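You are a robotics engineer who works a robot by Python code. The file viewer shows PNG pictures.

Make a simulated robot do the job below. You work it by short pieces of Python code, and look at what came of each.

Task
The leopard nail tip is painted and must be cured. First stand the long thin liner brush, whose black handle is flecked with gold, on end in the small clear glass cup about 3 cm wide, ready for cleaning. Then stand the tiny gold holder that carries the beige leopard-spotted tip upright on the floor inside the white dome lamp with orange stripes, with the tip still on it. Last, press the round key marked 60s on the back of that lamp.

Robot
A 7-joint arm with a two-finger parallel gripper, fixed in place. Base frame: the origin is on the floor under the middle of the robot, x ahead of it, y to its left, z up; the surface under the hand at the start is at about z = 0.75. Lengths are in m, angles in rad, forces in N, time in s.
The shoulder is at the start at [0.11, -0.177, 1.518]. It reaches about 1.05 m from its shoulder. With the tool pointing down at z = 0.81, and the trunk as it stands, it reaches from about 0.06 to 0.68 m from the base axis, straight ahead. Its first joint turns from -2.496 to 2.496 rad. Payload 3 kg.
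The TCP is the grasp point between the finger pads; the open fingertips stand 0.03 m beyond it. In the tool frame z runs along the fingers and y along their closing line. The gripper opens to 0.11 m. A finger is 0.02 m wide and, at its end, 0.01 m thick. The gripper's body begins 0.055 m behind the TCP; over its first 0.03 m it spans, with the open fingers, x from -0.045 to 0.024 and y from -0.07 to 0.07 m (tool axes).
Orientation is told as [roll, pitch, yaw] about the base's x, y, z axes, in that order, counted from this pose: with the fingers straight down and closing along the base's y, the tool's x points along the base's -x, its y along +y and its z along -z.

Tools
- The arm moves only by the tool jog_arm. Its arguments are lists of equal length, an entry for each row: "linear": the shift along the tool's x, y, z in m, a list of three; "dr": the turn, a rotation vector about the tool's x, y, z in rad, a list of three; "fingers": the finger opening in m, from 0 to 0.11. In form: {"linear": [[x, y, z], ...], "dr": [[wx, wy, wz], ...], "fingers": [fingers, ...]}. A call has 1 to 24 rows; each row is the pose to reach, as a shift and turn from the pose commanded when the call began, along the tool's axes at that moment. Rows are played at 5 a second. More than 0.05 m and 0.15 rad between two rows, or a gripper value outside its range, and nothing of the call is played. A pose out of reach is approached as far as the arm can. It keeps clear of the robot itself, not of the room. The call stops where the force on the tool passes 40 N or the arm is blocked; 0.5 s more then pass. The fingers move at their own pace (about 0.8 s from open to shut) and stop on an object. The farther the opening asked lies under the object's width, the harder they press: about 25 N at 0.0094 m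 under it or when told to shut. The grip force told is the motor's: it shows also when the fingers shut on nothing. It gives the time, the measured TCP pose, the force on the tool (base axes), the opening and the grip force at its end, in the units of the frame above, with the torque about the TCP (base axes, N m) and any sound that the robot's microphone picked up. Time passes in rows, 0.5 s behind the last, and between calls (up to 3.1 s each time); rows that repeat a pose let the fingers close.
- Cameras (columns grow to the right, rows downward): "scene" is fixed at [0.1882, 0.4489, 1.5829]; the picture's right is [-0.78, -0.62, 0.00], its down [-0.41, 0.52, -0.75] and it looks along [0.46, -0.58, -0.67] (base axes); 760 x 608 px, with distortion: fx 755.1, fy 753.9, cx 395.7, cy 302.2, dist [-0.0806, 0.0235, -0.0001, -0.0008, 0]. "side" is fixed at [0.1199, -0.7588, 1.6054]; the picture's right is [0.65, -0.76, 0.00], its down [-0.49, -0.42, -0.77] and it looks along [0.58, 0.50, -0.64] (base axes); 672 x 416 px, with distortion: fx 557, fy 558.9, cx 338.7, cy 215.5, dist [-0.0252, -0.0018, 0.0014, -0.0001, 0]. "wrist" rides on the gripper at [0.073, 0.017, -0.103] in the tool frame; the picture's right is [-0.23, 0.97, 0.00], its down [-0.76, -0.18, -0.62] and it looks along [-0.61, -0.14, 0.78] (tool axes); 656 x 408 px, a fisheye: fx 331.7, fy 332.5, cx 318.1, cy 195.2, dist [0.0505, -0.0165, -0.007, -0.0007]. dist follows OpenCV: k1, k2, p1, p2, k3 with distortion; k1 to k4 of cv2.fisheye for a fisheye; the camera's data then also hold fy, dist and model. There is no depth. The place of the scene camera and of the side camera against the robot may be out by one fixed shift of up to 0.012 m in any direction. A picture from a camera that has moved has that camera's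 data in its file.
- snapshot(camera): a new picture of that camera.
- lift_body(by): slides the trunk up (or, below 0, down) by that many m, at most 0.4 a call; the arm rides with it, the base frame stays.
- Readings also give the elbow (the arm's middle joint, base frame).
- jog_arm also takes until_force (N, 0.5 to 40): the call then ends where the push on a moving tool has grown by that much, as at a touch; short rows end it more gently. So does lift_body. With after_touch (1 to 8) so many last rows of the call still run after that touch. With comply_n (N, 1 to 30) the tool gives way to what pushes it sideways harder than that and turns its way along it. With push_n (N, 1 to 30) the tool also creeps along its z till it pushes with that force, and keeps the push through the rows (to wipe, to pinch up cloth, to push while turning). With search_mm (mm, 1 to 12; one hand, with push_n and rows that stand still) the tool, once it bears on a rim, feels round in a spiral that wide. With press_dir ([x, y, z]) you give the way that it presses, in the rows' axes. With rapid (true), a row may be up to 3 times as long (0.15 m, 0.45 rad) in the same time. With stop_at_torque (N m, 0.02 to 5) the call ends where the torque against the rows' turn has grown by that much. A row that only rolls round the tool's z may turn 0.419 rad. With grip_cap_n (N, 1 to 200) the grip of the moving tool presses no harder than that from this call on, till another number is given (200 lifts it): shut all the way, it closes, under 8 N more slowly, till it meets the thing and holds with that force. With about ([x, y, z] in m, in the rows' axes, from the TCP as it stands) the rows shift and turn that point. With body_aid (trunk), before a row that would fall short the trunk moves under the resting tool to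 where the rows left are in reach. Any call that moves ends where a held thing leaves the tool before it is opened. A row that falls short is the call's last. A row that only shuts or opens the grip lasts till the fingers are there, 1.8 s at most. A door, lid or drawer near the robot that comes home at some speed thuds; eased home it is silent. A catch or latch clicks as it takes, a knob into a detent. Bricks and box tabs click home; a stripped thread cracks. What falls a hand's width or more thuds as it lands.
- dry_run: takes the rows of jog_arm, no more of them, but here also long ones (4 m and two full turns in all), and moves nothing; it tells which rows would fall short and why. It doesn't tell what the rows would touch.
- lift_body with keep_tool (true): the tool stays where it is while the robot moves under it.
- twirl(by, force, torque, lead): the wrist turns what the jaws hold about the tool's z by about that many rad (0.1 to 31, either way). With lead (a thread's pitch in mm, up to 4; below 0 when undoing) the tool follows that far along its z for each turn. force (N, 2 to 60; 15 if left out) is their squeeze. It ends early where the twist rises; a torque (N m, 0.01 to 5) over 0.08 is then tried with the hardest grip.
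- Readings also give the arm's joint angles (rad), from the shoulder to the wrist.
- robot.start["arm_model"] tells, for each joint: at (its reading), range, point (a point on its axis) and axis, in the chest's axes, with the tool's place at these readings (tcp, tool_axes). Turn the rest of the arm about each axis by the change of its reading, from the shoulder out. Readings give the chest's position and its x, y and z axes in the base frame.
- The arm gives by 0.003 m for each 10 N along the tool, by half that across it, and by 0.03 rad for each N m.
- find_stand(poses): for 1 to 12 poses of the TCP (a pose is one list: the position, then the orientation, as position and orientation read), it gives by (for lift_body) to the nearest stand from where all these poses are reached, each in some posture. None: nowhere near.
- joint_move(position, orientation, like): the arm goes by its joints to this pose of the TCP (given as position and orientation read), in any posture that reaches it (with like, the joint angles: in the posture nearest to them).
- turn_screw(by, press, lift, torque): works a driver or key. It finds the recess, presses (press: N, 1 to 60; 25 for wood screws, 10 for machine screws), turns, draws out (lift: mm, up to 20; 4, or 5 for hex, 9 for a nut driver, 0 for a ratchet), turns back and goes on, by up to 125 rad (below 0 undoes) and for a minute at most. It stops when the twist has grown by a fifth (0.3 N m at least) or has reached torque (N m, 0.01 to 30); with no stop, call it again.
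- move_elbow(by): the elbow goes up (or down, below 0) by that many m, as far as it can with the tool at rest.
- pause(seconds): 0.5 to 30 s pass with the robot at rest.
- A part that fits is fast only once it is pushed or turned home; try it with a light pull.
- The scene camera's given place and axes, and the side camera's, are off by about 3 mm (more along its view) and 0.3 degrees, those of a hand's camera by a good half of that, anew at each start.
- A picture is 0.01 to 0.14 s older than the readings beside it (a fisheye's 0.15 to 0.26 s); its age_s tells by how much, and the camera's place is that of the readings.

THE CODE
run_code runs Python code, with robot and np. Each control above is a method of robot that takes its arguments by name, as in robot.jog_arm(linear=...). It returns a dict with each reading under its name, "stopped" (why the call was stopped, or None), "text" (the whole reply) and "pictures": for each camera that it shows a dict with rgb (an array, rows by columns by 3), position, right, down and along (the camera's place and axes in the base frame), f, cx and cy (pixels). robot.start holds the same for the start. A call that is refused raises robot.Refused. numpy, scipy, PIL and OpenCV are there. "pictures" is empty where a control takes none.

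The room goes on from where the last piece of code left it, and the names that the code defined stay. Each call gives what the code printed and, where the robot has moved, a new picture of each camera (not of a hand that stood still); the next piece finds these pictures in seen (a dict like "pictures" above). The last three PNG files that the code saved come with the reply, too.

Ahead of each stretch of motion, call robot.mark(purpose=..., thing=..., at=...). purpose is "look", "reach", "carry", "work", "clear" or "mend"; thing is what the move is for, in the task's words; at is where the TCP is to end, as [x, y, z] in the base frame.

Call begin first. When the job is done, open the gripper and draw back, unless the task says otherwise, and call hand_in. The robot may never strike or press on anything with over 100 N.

Request:
begin()

```text
The code runs in /workdir/runs/start0.
time_s: 0.0
position: [0.6121, 0.1696, 1.0801]
orientation: [0.001, 0.001, -0.001]
contact_force: [0.1, 0.0, -0.2]
moment: [-0.04, 0.04, 0.01]
finger_gap: 0.11
gripper_force: 0.1
joint angles: [0.319, 0.541, -0.618, 0.003, 0.047, -0.534, 0.92]
elbow: [0.4789, -0.0015, 1.356]
trunk travel left (down, up): [-0.825, 0.065]
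chest position: [0.0023, -0.0011, 1.4338]
chest axes: [[1.0, -0.0002, -0.002], [0.0002, 1.0, 0.0005], [0.002, -0.0005, 1.0]]
at 0 s; pictures: scene, wrist, side
```

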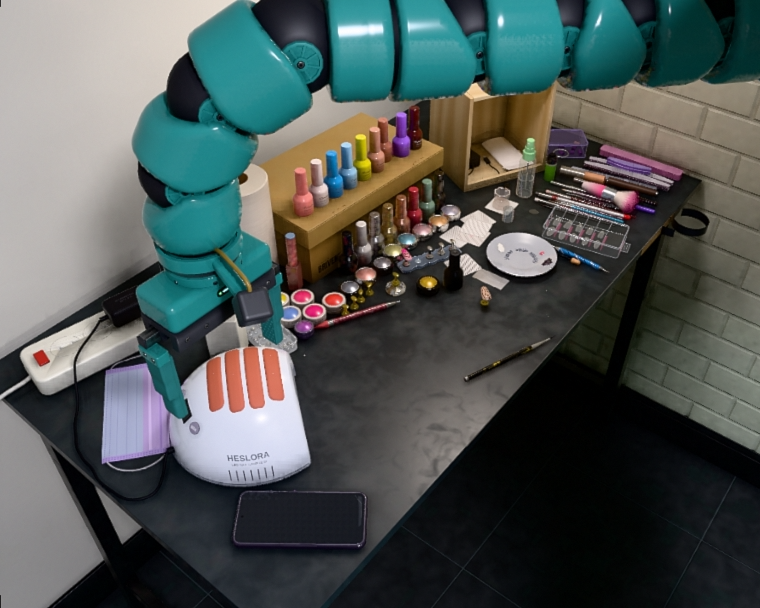

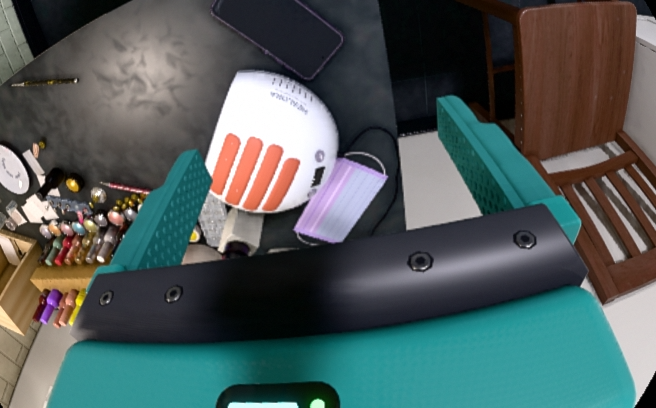

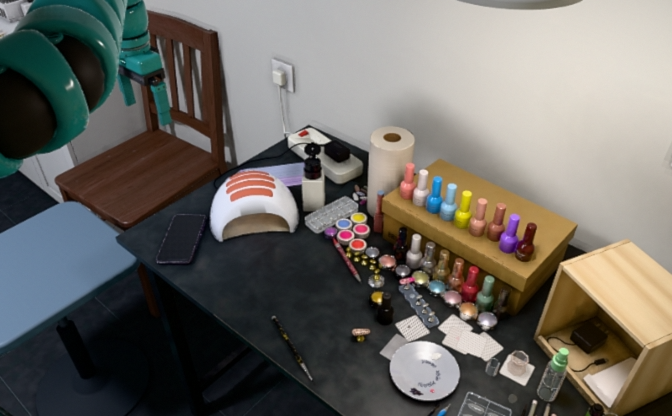

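```python
import cv2, os, json
from PIL import Image
print(os.getcwd())
print(robot.start.keys())
for k,v in robot.start.items():
    if k!='pictures': print(k, v)
for c,p in robot.start['pictures'].items():
    print(c, {k:(v if k!='rgb' else v.shape) for k,v in p.items()})
P0=robot.start['pictures']
def crop(p,x0,y0,x1,y1,s,name):
    im=p['rgb'] if isinstance(p,dict) else p
    c=im[y0:y1,x0:x1]
    c=cv2.resize(np.ascontiguousarray(c),None,fx=s,fy=s,interpolation=cv2.INTER_CUBIC)
    Image.fromarray(c).save(name)
crop(P0['scene'],380,120,700,400,4,'a.png')
crop(P0['side'],250,260,600,416,4,'b.png')
crop(P0['wrist'],0,0,400,300,3,'c.png')
print(os.listdir('.'))
```

```text
/workdir/runs/start0
dict_keys(['stopped', 'text', 'time_s', 'position', 'orientation', 'contact_force', 'moment', 'finger_gap', 'gripper_force', 'joint angles', 'elbow', 'trunk travel left (down, up)', 'chest position', 'chest axes', 'pictures', 'arm_model'])
stopped None
text time_s: 0.0
position: [0.6121, 0.1696, 1.0801]
orientation: [0.001, 0.001, -0.001]
contact_force: [0.1, 0.0, -0.2]
moment: [-0.04, 0.04, 0.01]
finger_gap: 0.11
gripper_force: 0.1
joint angles: [0.319, 0.541, -0.618, 0.003, 0.047, -0.534, 0.92]
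elbow: [0.4789, -0.0015, 1.356]
trunk travel left (down, up): [-0.825, 0.065]
chest position: [0.0023, -0.0011, 1.4338]
chest axes: [[1.0, -0.0002, -0.002], [0.0002, 1.0, 0.0005], [0.002, -0.0005, 1.0]]
time_s 0.0
position [0.6121, 0.1696, 1.0801]
orientation [0.001, 0.001, -0.001]
contact_force [0.1, 0.0, -0.2]
moment [-0.04, 0.04, 0.01]
finger_gap 0.11
gripper_force 0.1
joint angles [0.319, 0.541, -0.618, 0.003, 0.047, -0.534, 0.92]
elbow [0.4789, -0.0015, 1.356]
trunk travel left (down, up) [-0.825, 0.065]
chest position [0.0023, -0.0011, 1.4338]
chest axes [[1.0, -0.0002, -0.002], [0.0002, 1.0, 0.0005], [0.002, -0.0005, 1.0]]
arm_model {'at': [0.3194, 0.54035, -0.61802, 0.00401, 0.04712, -0.53442, 0.91944], 'range': [[-2.46091, 2.46091], [-0.41888, 0.64577], [-0.62832, 0.62832], [-0.29671, 0.64577], [-2.86234, 2.86234], [-0.68068, 0.68068], [-3.00197, 3.00197]], 'point': [[0.1069, -0.1764, 0.0854], [0.1937, -0.205, -0.0859], [0.3176, -0.2063, -0.0797], [0.476, 0.0006, -0.0736], [0.5156, 0.0523, -0.0714], [0.6066, 0.1709, -0.1568], [0.6067, 0.1708, -0.2168]], 'axis': [[0.002, -0.0005, -1.0], [-0.9419, -2.8483, -0.0004], [0.0998, -0.0327, -1.9972], [3.1691, -2.4326, 0.1982], [0.6073, 0.7938, 0.0334], [2.3826, -1.823, 0.0072], [0.0025, -0.0007, -1.0]], 'slides': [False, False, False, False, False, False, False], 'tcp': [0.607, 0.1707, -0.3518], 'tool_axes': [[-1.0, 0.0018, -0.0025], [0.0018, 1.0, -0.0007], [0.0025, -0.0007, -1.0]]}
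scene {'position': array([0.1882, 0.4489, 1.5829]), 'right': array([-0.7841, -0.6207,  0.    ]), 'down': array([-0.4136,  0.5224, -0.7457]), 'along': array([ 0.4628, -0.5847, -0.6663]), 'f': 755.1, 'cx': 395.7, 'cy': 302.2, 'fy': 753.9, 'dist': array([-0.0806,  0.0235, -0.0001, -0.0008,  0.    ]), 'model': 'radial', 'age_s': 0.029, 'rgb': (608, 760, 3)}
wrist {'position': array([0.5396, 0.1865, 1.1824]), 'right': array([0.2292, 0.9734, 0.001 ]), 'down': array([ 0.7614, -0.1799,  0.6228]), 'along': array([ 0.6065, -0.1419, -0.7824]), 'f': 331.7, 'cx': 318.1, 'cy': 195.2, 'fy': 332.5, 'dist': array([ 0.0505, -0.0165, -0.007 , -0.0007]), 'model': 'fisheye', 'age_s': 0.221, 'rgb': (408, 656, 3)}
side {'position': array([ 0.1199, -0.7588,  1.6054]), 'right': array([ 0.6479, -0.7617,  0.    ]), 'down': array([-0.4885, -0.4155, -0.7673]), 'along': array([ 0.5845,  0.4971, -0.6413]), 'f': 557.0, 'cx': 338.7, 'cy': 215.5, 'fy': 558.9, 'dist': array([-0.0252, -0.0018,  0.0014, -0.0001,  0.    ]), 'model': 'radial', 'age_s': 0.026, 'rgb': (416, 672, 3)}
['now.json', '.link', '.new', 'a.png', '.mark', 'c.png', '.shown', 'printed.txt', 'pics', 'b.png']
at 0 s; pictures: a.png, b.png, c.png
```

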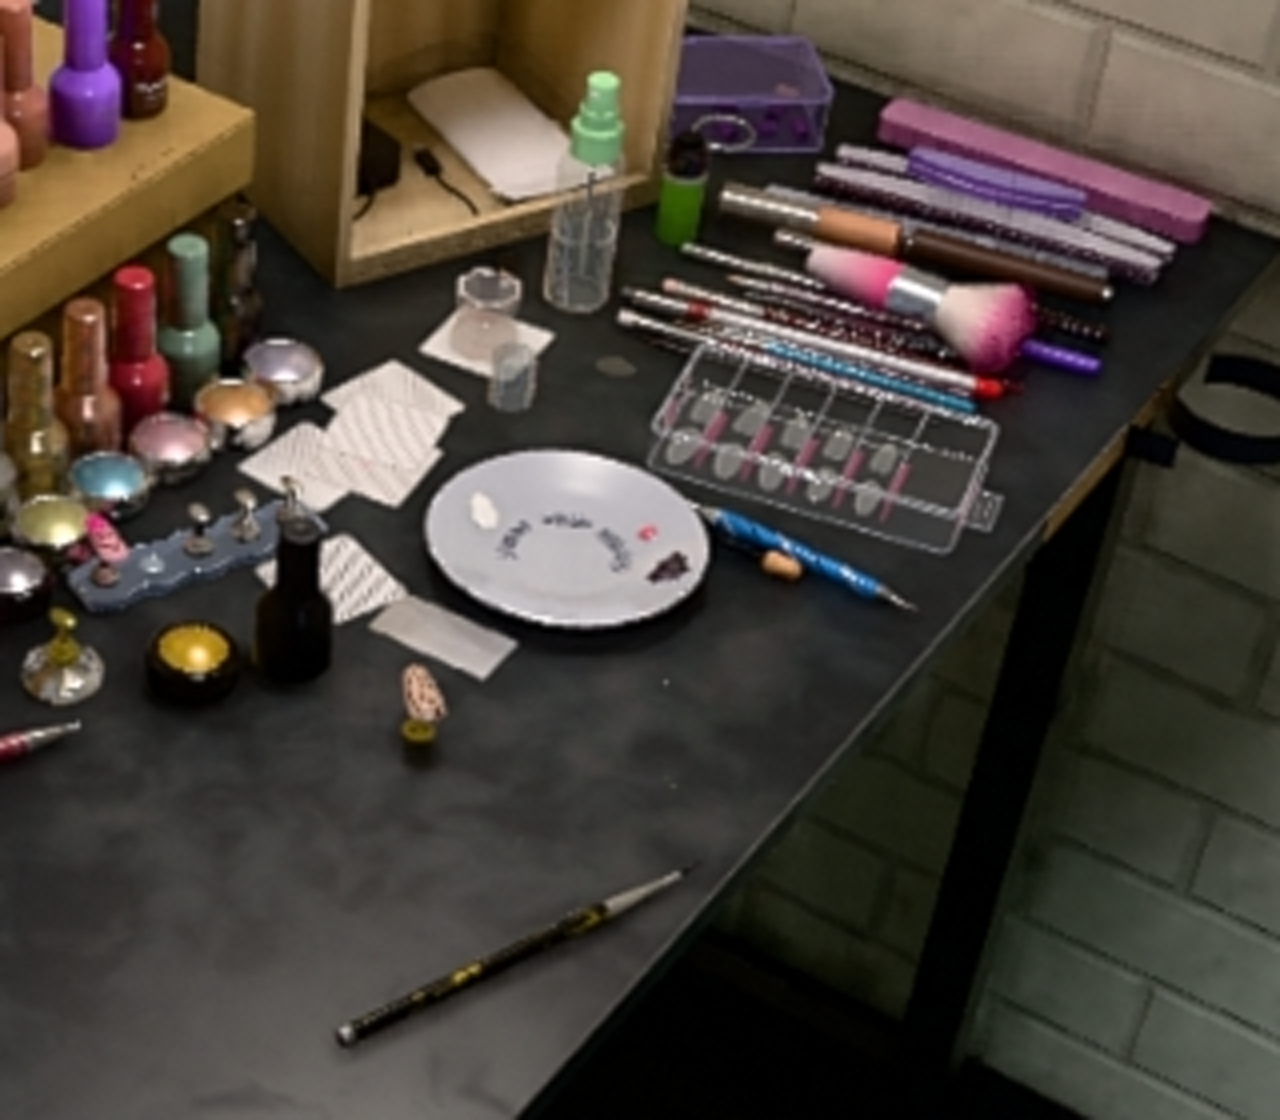

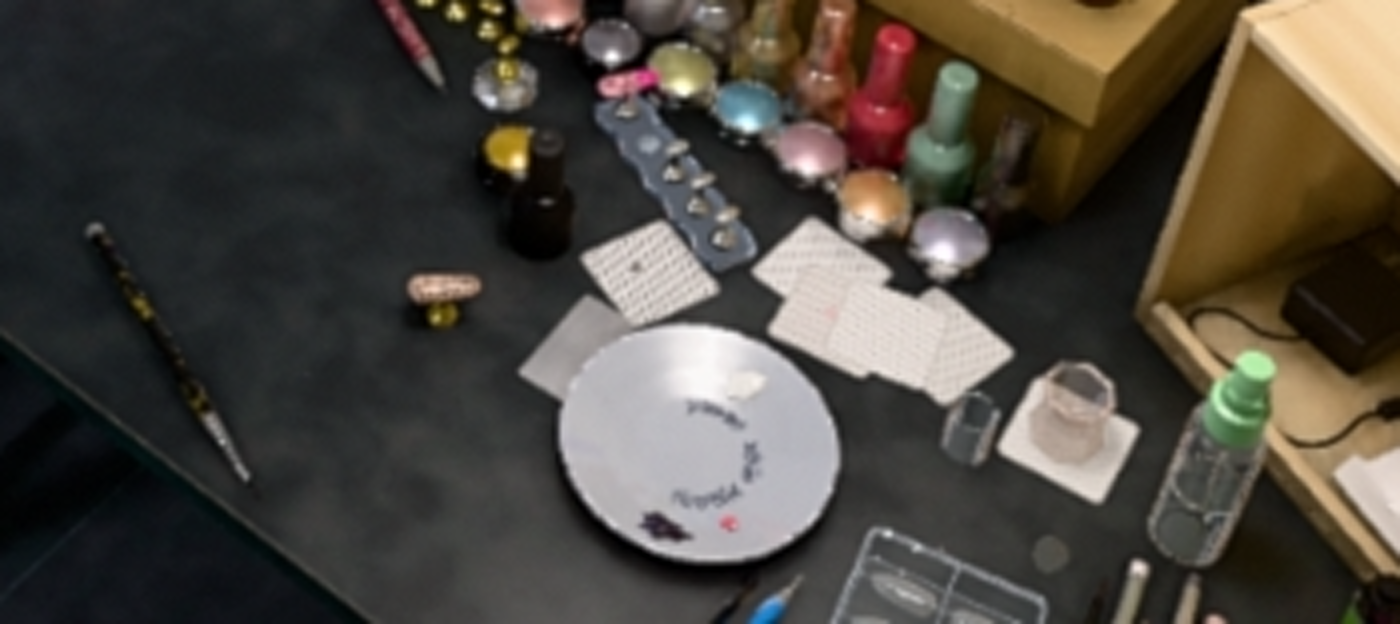

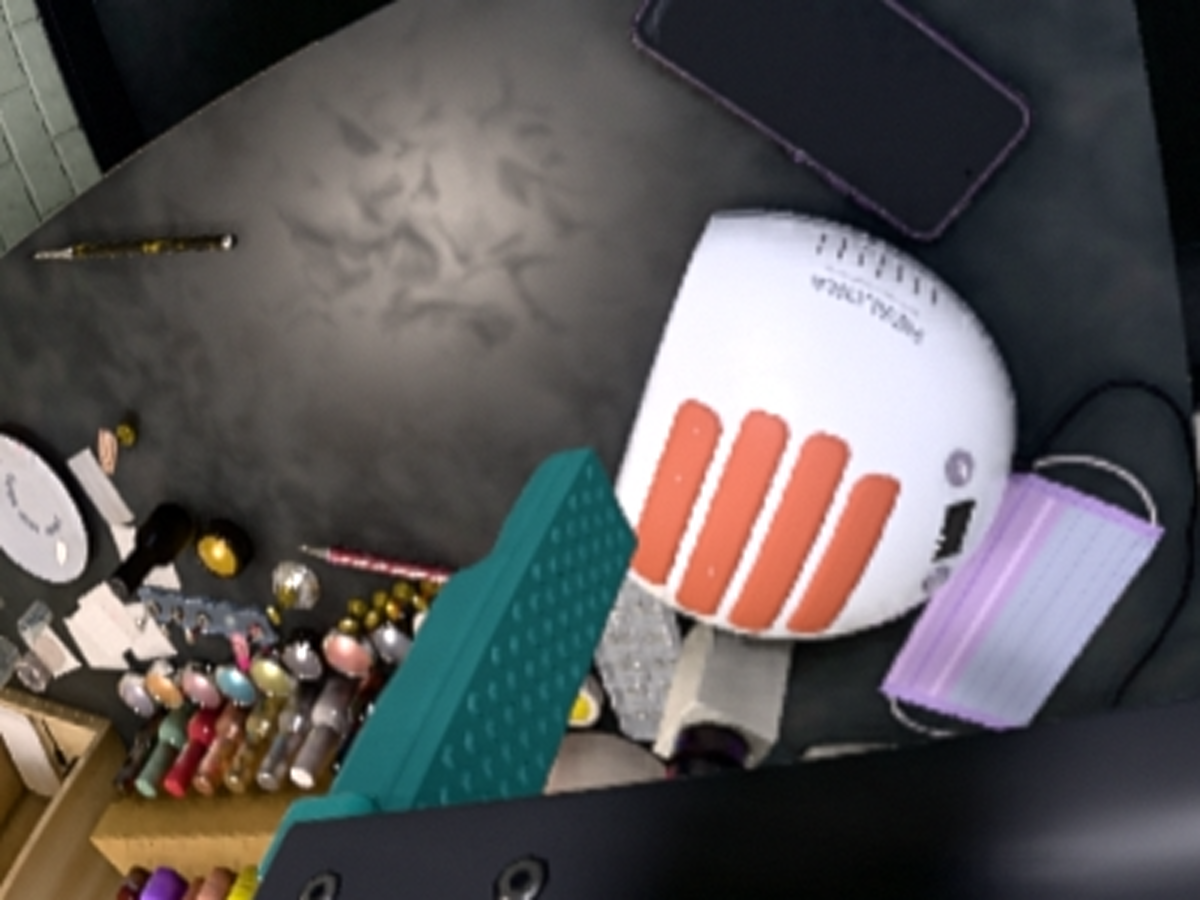

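```python
from scipy.spatial.transform import Rotation as Rot
from scipy.optimize import least_squares
np.set_printoptions(precision=4,suppress=True)
def KD(p):
    return np.array([[p['f'],0,p['cx']],[0,p.get('fy',p['f']),p['cy']],[0,0,1.]]), np.array(p['dist'],float)
def Rc(p):
    M=np.array([p['right'],p['down'],p['along']],float).T
    U,S,Vt=np.linalg.svd(M); return U@Vt
def ray(p,uv):
    K,D=KD(p); pt=np.array(uv,float).reshape(1,1,2)
    if p['model']=='fisheye':
        x=(uv[0]-p['cx'])/p['f']; y=(uv[1]-p['cy'])/p['fy']; rd=np.hypot(x,y); th=rd
        for i in range(30):
            g=th*(1+D[0]*th**2+D[1]*th**4+D[2]*th**6+D[3]*th**8)-rd
            dg=1+3*D[0]*th**2+5*D[1]*th**4+7*D[2]*th**6+9*D[3]*th**8
            th-=g/dg
        d=np.array([np.sin(th)*x/max(rd,1e-9),np.sin(th)*y/max(rd,1e-9),np.cos(th)])
    else:
        n=cv2.undistortPointsIter(pt,K,D,None,None,(3,50,1e-10)).ravel(); d=np.array([n[0],n[1],1.])
    d=Rc(p)@d
    return np.array(p['position'],float), d/np.linalg.norm(d)
def proj(p,X):
    X=np.atleast_2d(np.array(X,float)); K,D=KD(p)
    c=(X-np.array(p['position']))@Rc(p)
    if p['model']=='fisheye':
        r=np.hypot(c[:,0],c[:,1]); th=np.arctan2(r,c[:,2])
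        rd=th*(1+D[0]*th**2+D[1]*th**4+D[2]*th**6+D[3]*th**8)
        uv=np.stack([p['cx']+p['f']*rd*c[:,0]/np.maximum(r,1e-9),p['cy']+p['fy']*rd*c[:,1]/np.maximum(r,1e-9)],1)
    else:
        uv=cv2.projectPoints(c.reshape(-1,1,3),np.zeros(3),np.zeros(3),K,D)[0].reshape(-1,2)
    return uv
def onz(p,uv,z):
    o,d=ray(p,uv); return o+d*(z-o[2])/d[2]
def tri(*obs):
    A=np.zeros((3,3)); b=np.zeros(3); rs=[]
    for p,uv in obs:
        o,d=ray(p,uv); M=np.eye(3)-np.outer(d,d); A+=M; b+=M@o; rs.append((o,M))
    X=np.linalg.solve(A,b)
    return X, np.array([np.linalg.norm(M@(X-o)) for o,M in rs])
S,D_,W=P0['scene'],P0['side'],P0['wrist']
def un(x0,y0,s): return lambda u,v:(x0+(u+.5)/s-.5,y0+(v+.5)/s-.5)
a=un(380,120,4); b=un(250,260,4); c=un(0,0,3)
pts={'brush butt':(a(345,1035),b(95,232),c(230,241)),
'ferrule tip':(a(685,873),b(247,480),c(36,256)),
'ferrule start':(a(607,908),b(208,418),c(73,252)),
'holder base':(a(419,733),b(443,315),c(126,434)),
'tip':(a(424,692),b(444,288),c(108,450)),
'cup rim':(a(489,287),b(1080,388),c(32,676)),
'cap top':(a(513,352),b(975,405),None),
'spray top':(a(603,80),b(1255,362),None),
'red tip':(a(79,725),b(442,90),c(302,549)),
'gold':(a(194,648),b(512,150),c(217,553)),
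'plate red':(a(647,533),b(729,523),None),
'plate white':(a(484,511),b(745,384),c(62,551)),
}
for k,(u,v,w) in pts.items():
    print(k,tri((S,u),(D_,v)), tri((S,u),(D_,v),(W,w)) if w else '')
crop(S,120,300,380,560,4,'a.png')
crop(D_,150,120,400,280,5,'b.png')
crop(W,280,130,360,220,10,'c.png')
```

```text
brush butt (array([ 0.5742, -0.2058,  0.759 ]), array([0.0004, 0.0004])) (array([ 0.5723, -0.2036,  0.7567]), array([0.004 , 0.0028, 0.0065]))
ferrule tip (array([ 0.5181, -0.3571,  0.7609]), array([0.0003, 0.0003])) (array([ 0.5175, -0.355 ,  0.7566]), array([0.0044, 0.0027, 0.0062]))
ferrule start (array([ 0.5315, -0.3217,  0.7604]), array([0.0005, 0.0005])) (array([ 0.5302, -0.3197,  0.7574]), array([0.0042, 0.0022, 0.0061]))
holder base (array([ 0.6464, -0.3648,  0.7569]), array([0.0003, 0.0003])) (array([ 0.6449, -0.3635,  0.754 ]), array([0.0038, 0.0026, 0.0061]))
tip (array([ 0.6459, -0.3654,  0.7785]), array([0.0008, 0.0008])) (array([ 0.6447, -0.3638,  0.7745]), array([0.0051, 0.0024, 0.0073]))
cup rim (array([ 0.7764, -0.6187,  0.79  ]), array([0.0005, 0.0005])) (array([ 0.7763, -0.6184,  0.7847]), array([0.005 , 0.0029, 0.0073]))
cap top (array([ 0.7424, -0.5865,  0.7848]), array([0.0005, 0.0005])) 
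spray top (array([ 0.7625, -0.6815,  0.8779]), array([0.0009, 0.0009])) 
red tip (array([ 0.7549, -0.2773,  0.7622]), array([0.0006, 0.0006])) (array([ 0.7549, -0.2756,  0.7579]), array([0.0046, 0.002 , 0.0061]))
gold (array([ 0.7389, -0.3349,  0.7727]), array([0.0014, 0.0014])) (array([ 0.7371, -0.3336,  0.7691]), array([0.0055, 0.0022, 0.0076]))
plate red (array([ 0.6357, -0.5307,  0.7644]), array([0.0007, 0.0007])) 
plate white (array([ 0.6996, -0.4973,  0.766 ]), array([0.0007, 0.0007])) (array([ 0.6986, -0.4963,  0.7618]), array([0.0048, 0.0026, 0.0071]))
at 0 s; pictures: a.png, b.png, c.png
```

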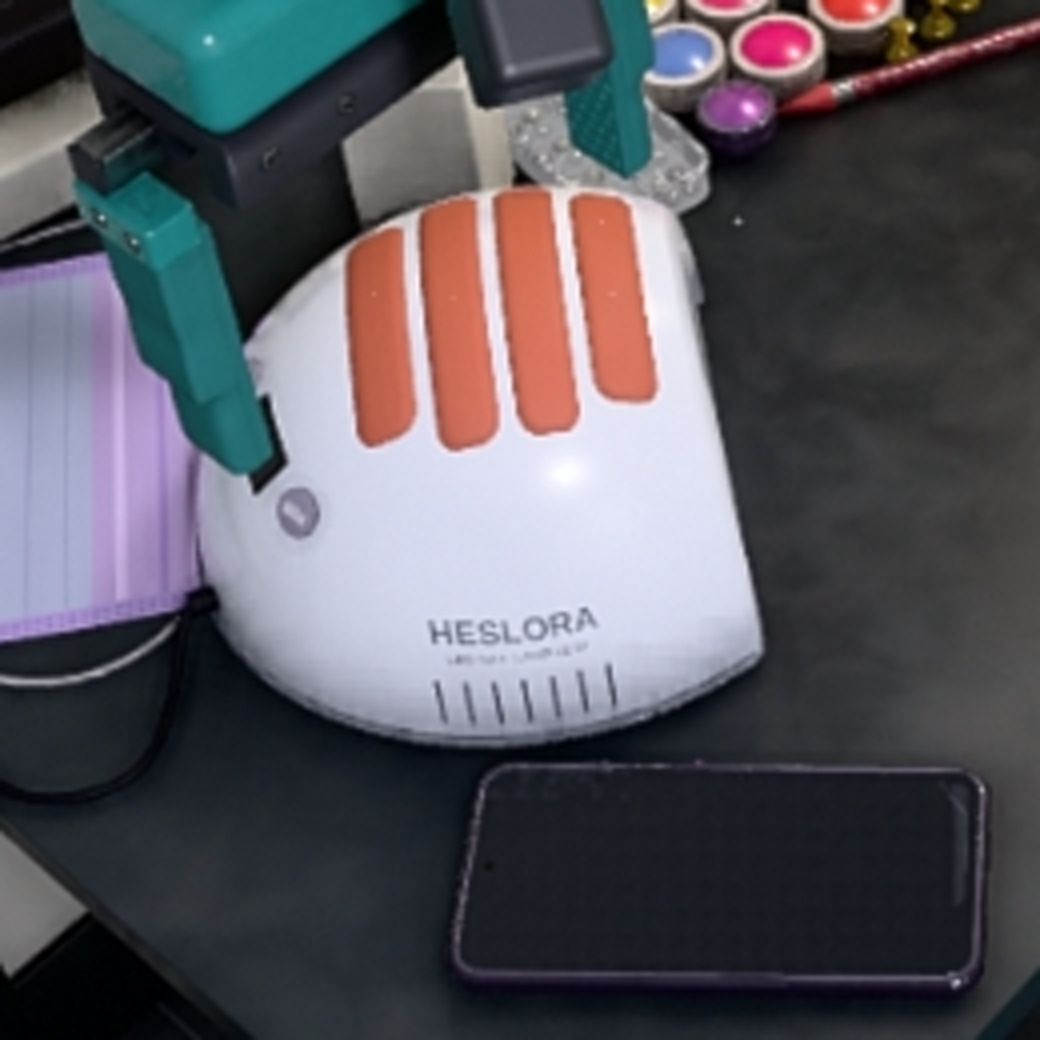

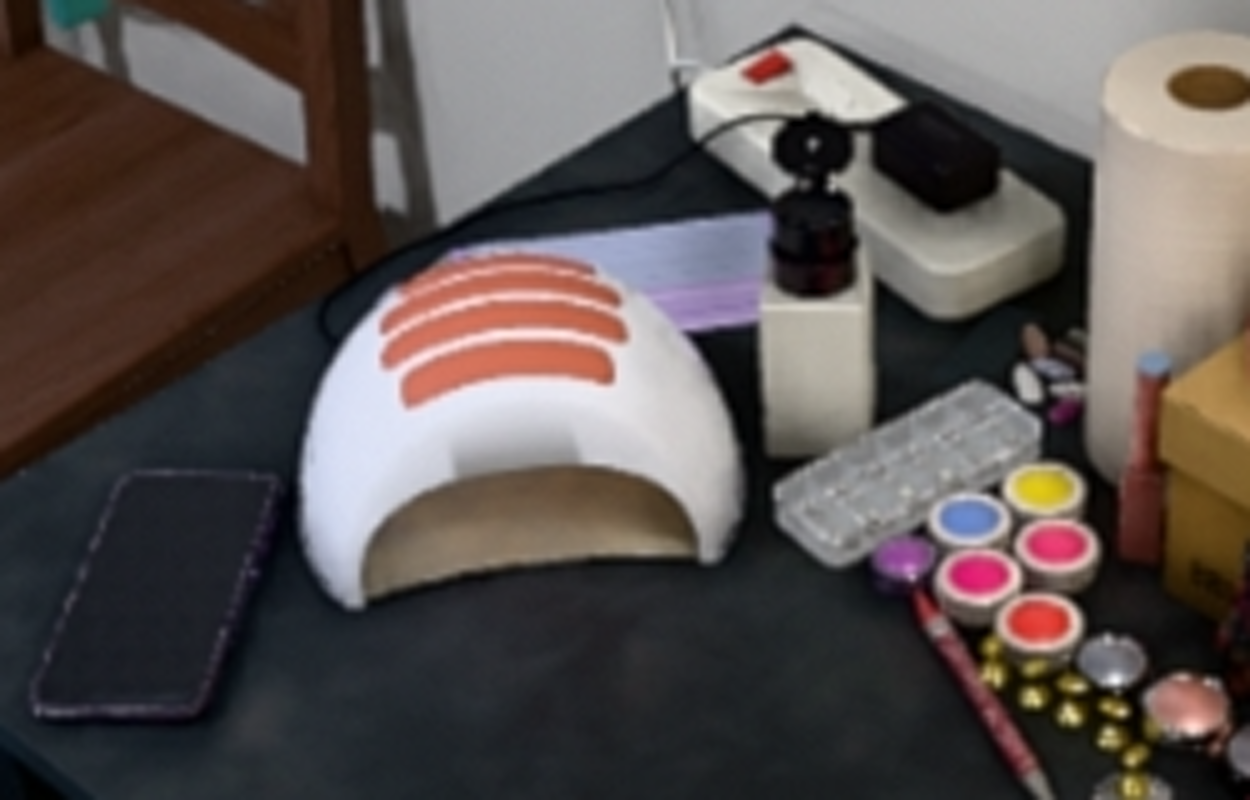

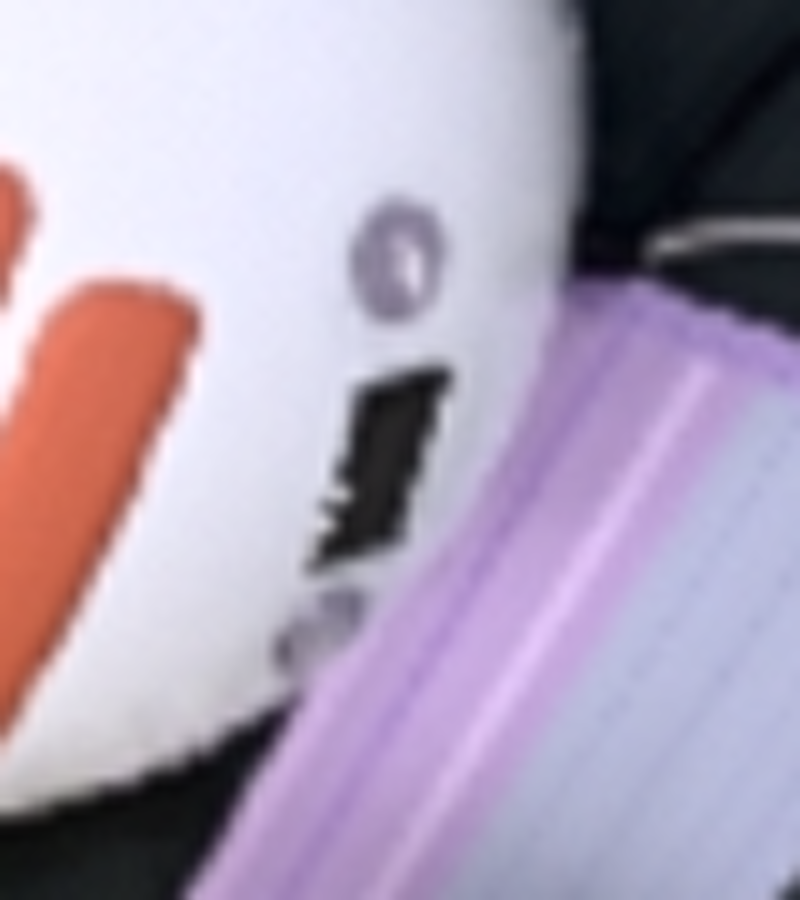

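```python
def snap(cam,n=1):
    ps=[robot.snapshot(camera=cam)['pictures'][cam] for i in range(n)]
    p=dict(ps[-1]); p['rgb']=np.mean([q['rgb'].astype(float) for q in ps],0).round().astype(np.uint8); return p
S0=snap('scene',6); D0=snap('side',6); W0=snap('wrist',6)
def gam(im,g=0.6): return (255*(im/255.)**g).astype(np.uint8)
a=un(120,300,4); b=un(150,120,5); c=un(0,0,3)
print('edge',[onz(S,u,0.755) for u in [(325,606),(500,412),(700,180),(0,395),(130,540)]])
print('edge side',[onz(D_,u,0.755) for u in [(117,237),(343,415),(308,125),(390,165)]])
print('lamp front corners',onz(D_,b(350,608),0.755),onz(D_,b(712,563),0.755),onz(S,a(762,660),0.755))
print('floor front',[onz(D_,b(*u),0.758) for u in [(365,600),(450,577),(530,563),(620,557),(697,558)]])
print('stripe1 corner',tri((S,a(650,400)),(D_,b(406,406))),tri((S,a(630,203)),(D_,b(613,380))))
print('key',tri((S,a(298,512)),(W,(319.3,155.5))))
for t in [0.5,0.6,0.7,0.8,0.9,1.0,1.1]:
    o,d=ray(D_,(520,8)); X=o+d*t; print(t,X,proj(S,X))
crop(gam(D0['rgb']),0,0,672,416,2,'a.png')
crop(gam(S0['rgb']),0,0,760,608,2,'b.png')
A=cv2.resize(gam(S0['rgb'],.8)[275:315,465:505],None,fx=14,fy=14,interpolation=cv2.INTER_CUBIC)
B=cv2.resize(gam(D0['rgb'],.8)[315:355,341:381],None,fx=14,fy=14,interpolation=cv2.INTER_CUBIC)
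C=cv2.resize(gam(S0['rgb'],.8)[180:230,480:530],(560,560),interpolation=cv2.INTER_CUBIC)
E=cv2.resize(gam(D0['rgb'],.8)[340:396,482:538],(560,560),interpolation=cv2.INTER_CUBIC)
Image.fromarray(np.vstack([np.hstack([A,B]),np.hstack([C,E])])).save('c.png')
```

```text
edge [array([0.5022, 0.1824, 0.755 ]), array([ 0.5018, -0.1858,  0.755 ]), array([ 0.5078, -0.9598,  0.755 ]), array([1.0927, 0.2455, 0.755 ]), array([0.7464, 0.2706, 0.755 ])]
edge side [array([0.5089, 0.2371, 0.755 ]), array([ 0.5052, -0.4406,  0.755 ]), array([1.153 , 0.2391, 0.755 ]), array([ 1.1435, -0.0681,  0.755 ])]
lamp front corners [0.652 0.047 0.755] [ 0.78   -0.0565  0.755 ] [0.6508 0.0478 0.755 ]
floor front [array([0.658 , 0.0431, 0.758 ]), array([0.6934, 0.0254, 0.758 ]), array([0.7236, 0.0046, 0.758 ]), array([ 0.7532, -0.0238,  0.758 ]), array([ 0.7757, -0.0513,  0.758 ])]
stripe1 corner (array([0.6958, 0.0412, 0.848 ]), array([0.0004, 0.0004])) (array([ 0.7642, -0.0173,  0.8497]), array([0.001, 0.001]))
key (array([0.7422, 0.1429, 0.8522]), array([0.0036, 0.0036]))
0.5 [ 0.5585 -0.5785  1.4469] [[ 686.619  -190.6132]]
0.6 [ 0.6462 -0.5424  1.4152] [[ 602.1405 -167.0382]]
0.7 [ 0.7339 -0.5063  1.3836] [[ 523.6382 -144.6787]]
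0.8 [ 0.8217 -0.4703  1.3519] [[ 450.714  -123.4124]]
0.9 [ 0.9094 -0.4342  1.3202] [[ 383.0276 -103.1919]]
1.0 [ 0.9971 -0.3981  1.2885] [[320.248  -83.9957]]
1.1 [ 1.0848 -0.3621  1.2568] [[262.0414 -65.8064]]
at 0 s; pictures: a.png, b.png, c.png
```

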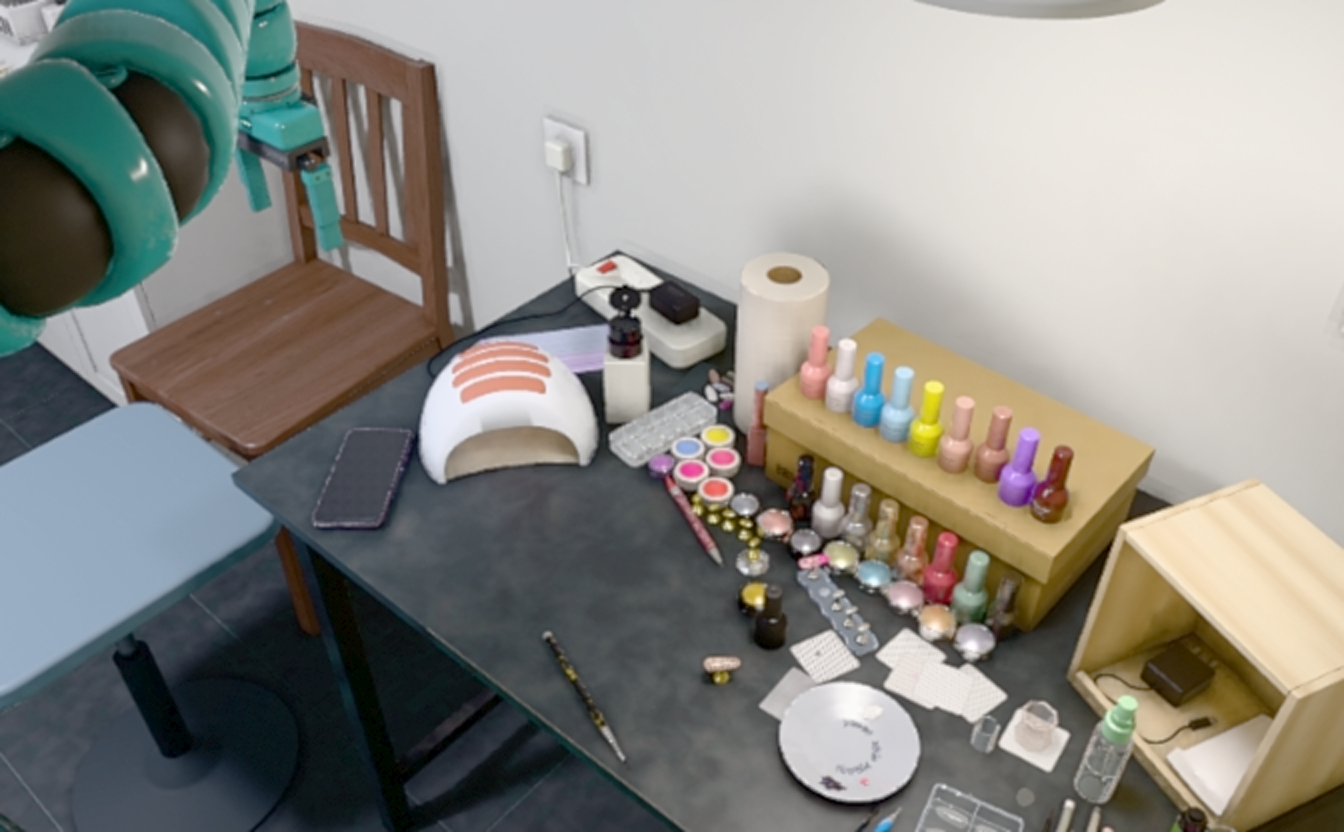

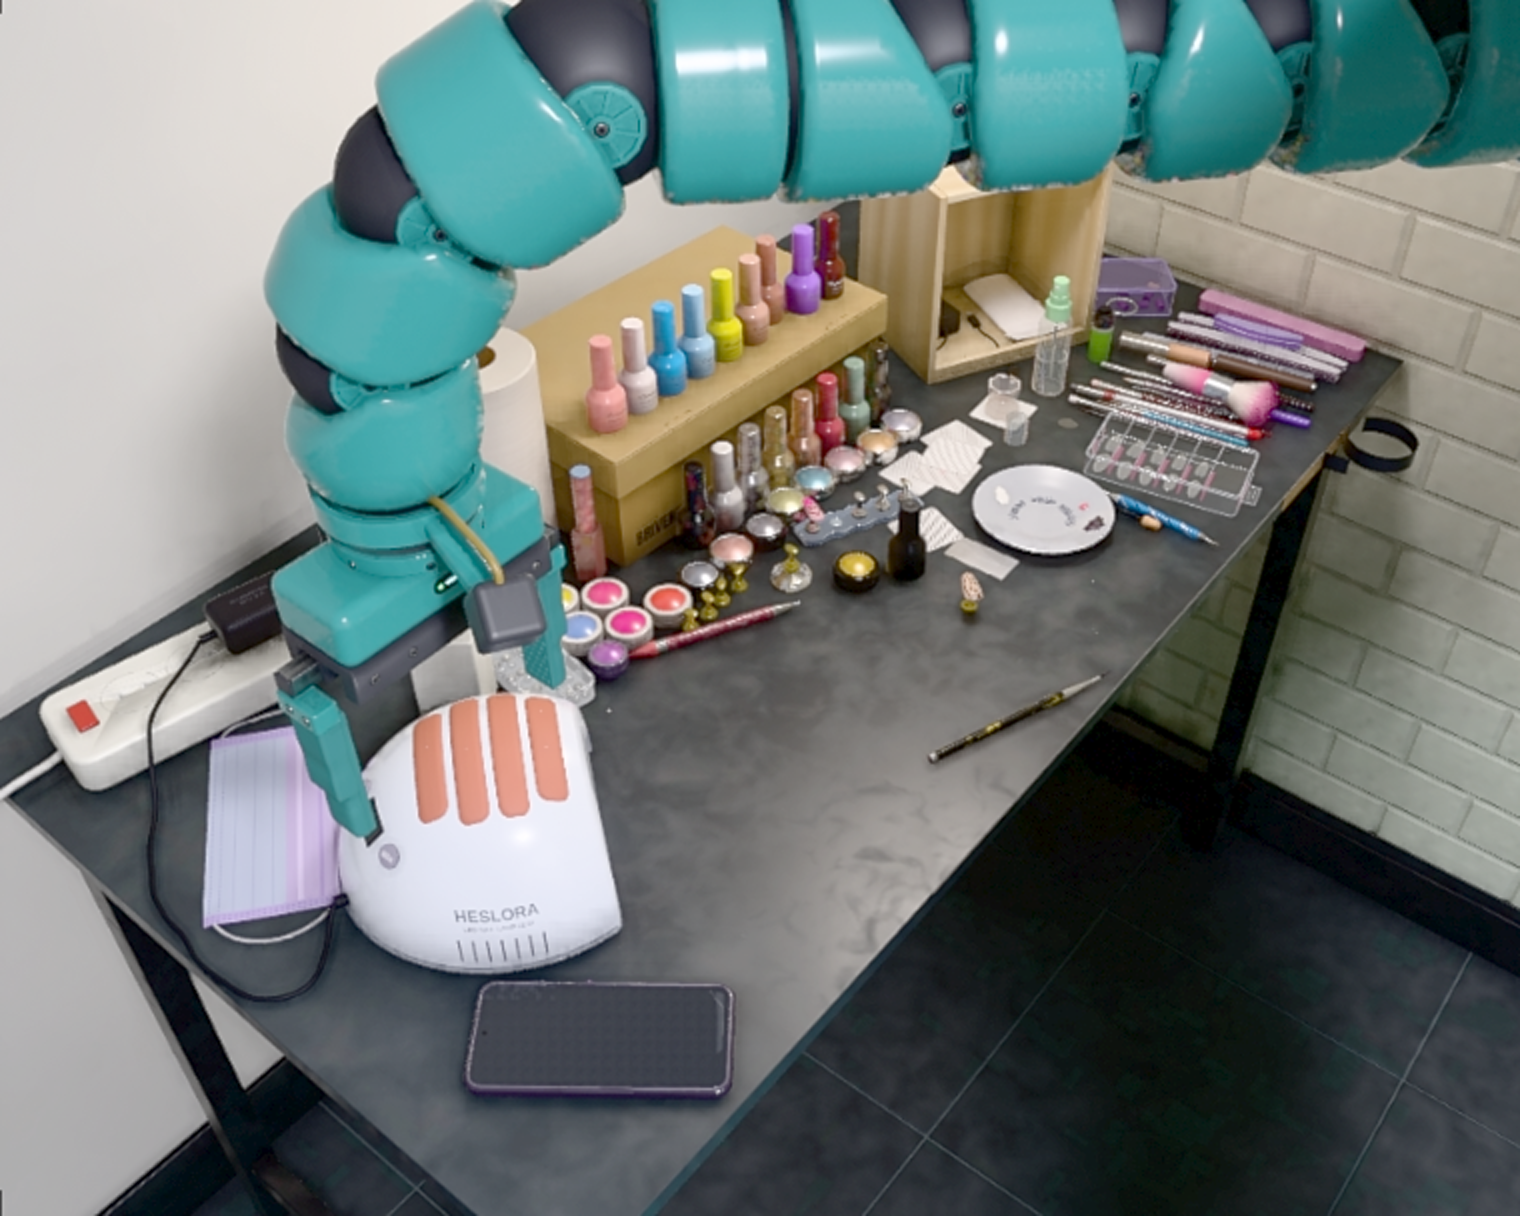

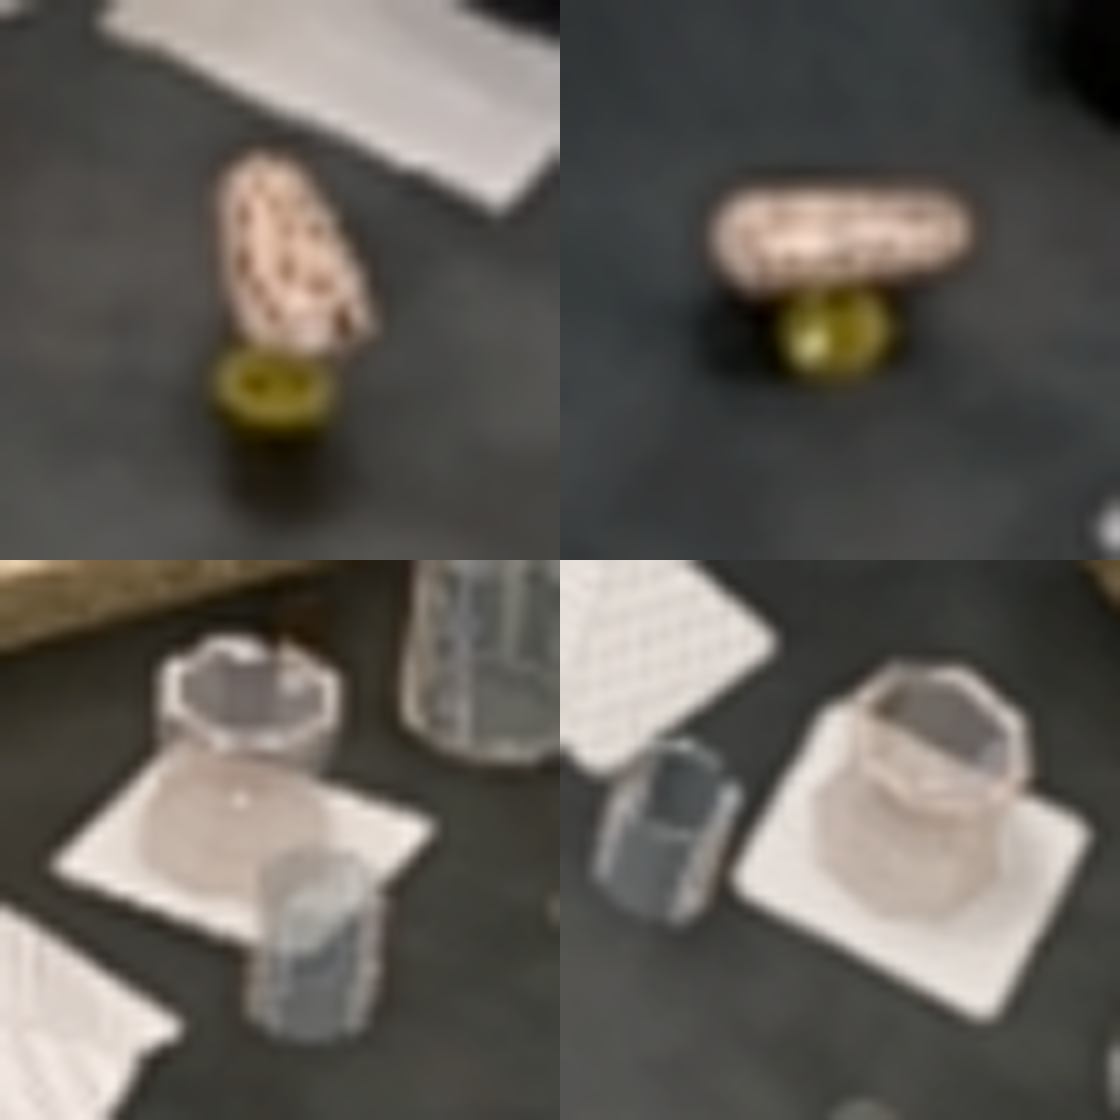

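```python
AM=robot.start['arm_model']
q0=np.array(AM['at']); RNG=np.array(AM['range']); PT=np.array(AM['point']); AX=np.array(AM['axis'])
R0=np.diag([-1.,1,-1])
def o2R(o): return Rot.from_euler('xyz',o).as_matrix()@R0
def R2o(R): return Rot.from_matrix(R@R0).as_euler('xyz')
TA=np.array(AM['tool_axes']).T; U_,_,V_=np.linalg.svd(TA); TA=U_@V_
CH=np.array(robot.start['chest position']); CA=np.array(robot.start['chest axes']).T
def fk(q,dz=0,pts=False):
    R=np.eye(3); t=np.zeros(3); P=[]
    for i in range(7):
        P.append(R@PT[i]+t)
        Ri=Rot.from_rotvec(AX[i]*(q[i]-q0[i])).as_matrix()
        t=t+R@(PT[i]-Ri@PT[i]); R=R@Ri
    p=CA@(R@np.array(AM['tcp'])+t)+CH+[0,0,dz]
    if pts: return p,CA@R@TA,np.array(P)@CA.T+CH+[0,0,dz]
    return p,CA@R@TA
print(fk(q0), o2R(robot.start['orientation']))
NRM=np.linalg.norm(AX,axis=1)
def ik(p,R,qs,dz=0,w=0.01):
    def f(q):
        pp,RR=fk(q,dz)
        return np.r_[(pp-p)*10,Rot.from_matrix(RR@R.T).as_rotvec()*2,w*(q-qs)*NRM]
    r=least_squares(f,np.clip(qs,RNG[:,0]+1e-3,RNG[:,1]-1e-3),bounds=(RNG[:,0],RNG[:,1]))
    e=f(r.x); return r.x,np.linalg.norm(e[:3])/10,np.linalg.norm(e[3:6])/2
def toolR(az,tilt,camtop=True):
    # az: heading of fingers (deg); tilt from straight down (deg); camtop: tool +x on the upper side
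    az,t=np.radians(az),np.radians(tilt)
    h=np.array([np.cos(az),np.sin(az),0]); z=h*np.sin(t)+np.array([0,0,-1])*np.cos(t)
    x=h*np.cos(t)+np.array([0,0,1])*np.sin(t)
    if not camtop: x=-x
    return np.stack([x,np.cross(z,x),z],1)
def interp(p0,Ra,p1,Rb,n):
    rv=Rot.from_matrix(Rb@Ra.T).as_rotvec()
    return [(p0+(p1-p0)*s,Rot.from_rotvec(rv*s).as_matrix()@Ra) for s in np.linspace(0,1,n+1)[1:]]
def follow(keys,q,dz,n=8):
    p,R=fk(q,dz)
    for name,p1,R1 in keys:
        me=0
        for pp,RR in interp(p,R,np.array(p1),R1,n):
            q,e1,e2=ik(pp,RR,q,dz); me=max(me,e1+e2*.1)
        p,R=np.array(p1),R1
        P=fk(q,dz,True)[2]
        print(name,np.round(q,2),'err %.3f'%me,'elbow',np.round(P[3],2),'wrist',np.round(P[5],2))
    return q
for dz in [-0.1,-0.2,-0.3]:
    print('dz',dz)
    keys=[('over',[0.55,-0.28,0.95],toolR(69.6,20,False)),
    ('brush',[0.53,-0.32,0.78],toolR(69.6,45,False)),
    ('up',[0.6,-0.4,0.95],toolR(40,0,False)),
    ('cup',[0.76,-0.61,0.89],toolR(-30,45,True)),
    ('cup2',[0.72,-0.56,0.87],toolR(-30,15,True)),
    ('holder',[0.63,-0.345,0.775],toolR(-50,62,True)),
    ('lamp',[0.72,0.0,0.78],toolR(51,62,True)),
    ('up',[0.65,-0.05,0.95],toolR(51,50,True)),
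    ('key',[0.745,0.15,0.88],toolR(51,-20,True))]
    follow(keys,q0,dz)
```

```text
(array([0.6086, 0.1697, 1.0809]), array([[-1.    ,  0.002 ,  0.0005],
       [ 0.002 ,  1.    , -0.0002],
       [-0.0005, -0.0002, -1.    ]])) [[-1.     0.001 -0.001]
 [ 0.001  1.     0.001]
 [ 0.001  0.001 -1.   ]]
dz -0.1
over [ 1.19  0.65 -0.56 -0.3   1.05 -0.28 -2.16] err 0.050 elbow [ 0.48 -0.36  1.33] wrist [ 0.55 -0.36  1.11]
brush [ 1.32  0.39 -0.32 -0.2   0.68 -0.29 -2.47] err 0.011 elbow [ 0.39 -0.51  1.12] wrist [ 0.48 -0.45  0.92]
up [ 0.87  0.63 -0.32 -0.26  0.26 -0.27 -1.14] err 0.000 elbow [ 0.52 -0.36  1.36] wrist [ 0.6  -0.4   1.15]
cup [ 1.08  0.42 -0.31  0.02 -0.28 -0.21 -3.  ] err 0.002 elbow [ 0.47 -0.45  1.15] wrist [ 0.64 -0.54  1.03]
cup2 [ 1.01  0.43 -0.3   0.04 -0.21 -0.41 -3.  ] err 0.012 elbow [ 0.48 -0.43  1.16] wrist [ 0.67 -0.52  1.06]
holder [ 1.21  0.23 -0.55 -0.3  -2.41 -0.55 -0.55] err 0.000 elbow [ 0.45 -0.3   1.07] wrist [ 0.52 -0.21  0.87]
lamp [ 0.88  0.13 -0.5  -0.04 -2.47  0.08 -2.01] err 0.028 elbow [ 0.43 -0.16  1.01] wrist [ 0.61 -0.13  0.87]
up [ 1.68  0.03 -0.63 -0.3  -2.86 -0.09 -2.08] err 0.091 elbow [ 0.38 -0.32  1.05] wrist [ 0.54 -0.18  0.96]
key [ 1.32 -0.28 -0.63 -0.14 -2.73 -0.51 -3.  ] err 0.211 elbow [ 0.37 -0.05  1.11] wrist [0.54 0.1  1.07]
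dz -0.2
over [ 1.38  0.65 -0.63 -0.1   0.83 -0.52 -1.59] err 0.109 elbow [ 0.44 -0.39  1.22] wrist [ 0.63 -0.4   1.08]
brush [ 1.48  0.49 -0.49 -0.26  0.98 -0.29 -2.52] err 0.085 elbow [ 0.4  -0.51  1.12] wrist [ 0.48 -0.45  0.92]
up [-0.46  0.65  0.63 -0.01 -0.35 -0.55 -1.5 ] err 0.033 elbow [ 0.45 -0.24  1.22] wrist [ 0.6  -0.4   1.14]
cup [ 1.06  0.54 -0.31 -0.07 -0.07 -0.18 -3.  ] err 0.000 elbow [ 0.48 -0.45  1.17] wrist [ 0.64 -0.54  1.03]
cup2 [ 1.14  0.49 -0.38  0.05 -0.1  -0.48 -3.  ] err 0.001 elbow [ 0.47 -0.45  1.12] wrist [ 0.68 -0.53  1.06]
holder [ 0.9   0.38 -0.63 -0.3  -1.75 -0.49 -0.4 ] err 0.047 elbow [ 0.5  -0.21  1.06] wrist [ 0.56 -0.19  0.84]
lamp [ 1.2   0.12 -0.63 -0.16 -2.86  0.   -1.71] err 0.063 elbow [ 0.43 -0.23  0.96] wrist [ 0.62 -0.14  0.86]
up [ 0.18  0.24 -0.24  0.4  -2.86  0.58 -0.73] err 0.120 elbow [ 0.46 -0.08  0.89] wrist [ 0.56 -0.17  1.08]
key [-0.12  0.55 -0.22 -0.23 -2.86  0.26 -0.51] err 0.090 elbow [0.53 0.02 1.18] wrist [0.72 0.11 1.08]
dz -0.3
over [ 1.48  0.65 -0.63  0.06  0.93 -0.68 -1.14] err 0.124 elbow [ 0.42 -0.43  1.12] wrist [ 0.65 -0.4   1.12]
brush [ 1.55  0.65 -0.63 -0.3   1.37 -0.4  -2.57] err 0.108 elbow [ 0.4  -0.45  1.12] wrist [ 0.49 -0.46  0.91]
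up [-0.52  0.65  0.62  0.1  -0.4  -0.68 -1.59] err 0.077 elbow [ 0.46 -0.22  1.12] wrist [ 0.6  -0.4   1.14]
cup [ 0.45  0.38  0.18  0.34  0.26 -0.56 -3.  ] err 0.034 elbow [ 0.47 -0.41  0.9 ] wrist [ 0.63 -0.52  1.02]
cup2 [ 1.21  0.51 -0.43  0.13 -0.08 -0.6  -3.  ] err 0.034 elbow [ 0.46 -0.45  1.04] wrist [ 0.68 -0.53  1.06]
holder [ 0.66  0.55 -0.63 -0.3  -1.12 -0.37 -0.62] err 0.070 elbow [ 0.51 -0.13  1.07] wrist [ 0.61 -0.18  0.86]
lamp [ 0.56  0.57 -0.59 -0.25 -0.59  0.19 -2.64] err 0.103 elbow [ 0.52 -0.1   1.08] wrist [ 0.61 -0.13  0.87]
up [ 0.57  0.65 -0.53 -0.3  -1.06  0.34 -2.22] err 0.127 elbow [ 0.52 -0.13  1.14] wrist [ 0.65 -0.22  0.97]
key [-0.02  0.61 -0.3  -0.21 -2.86  0.34 -0.42] err 0.125 elbow [0.52 0.02 1.13] wrist [0.72 0.12 1.08]
at 0 s; pictures: none, as the robot has not moved
```

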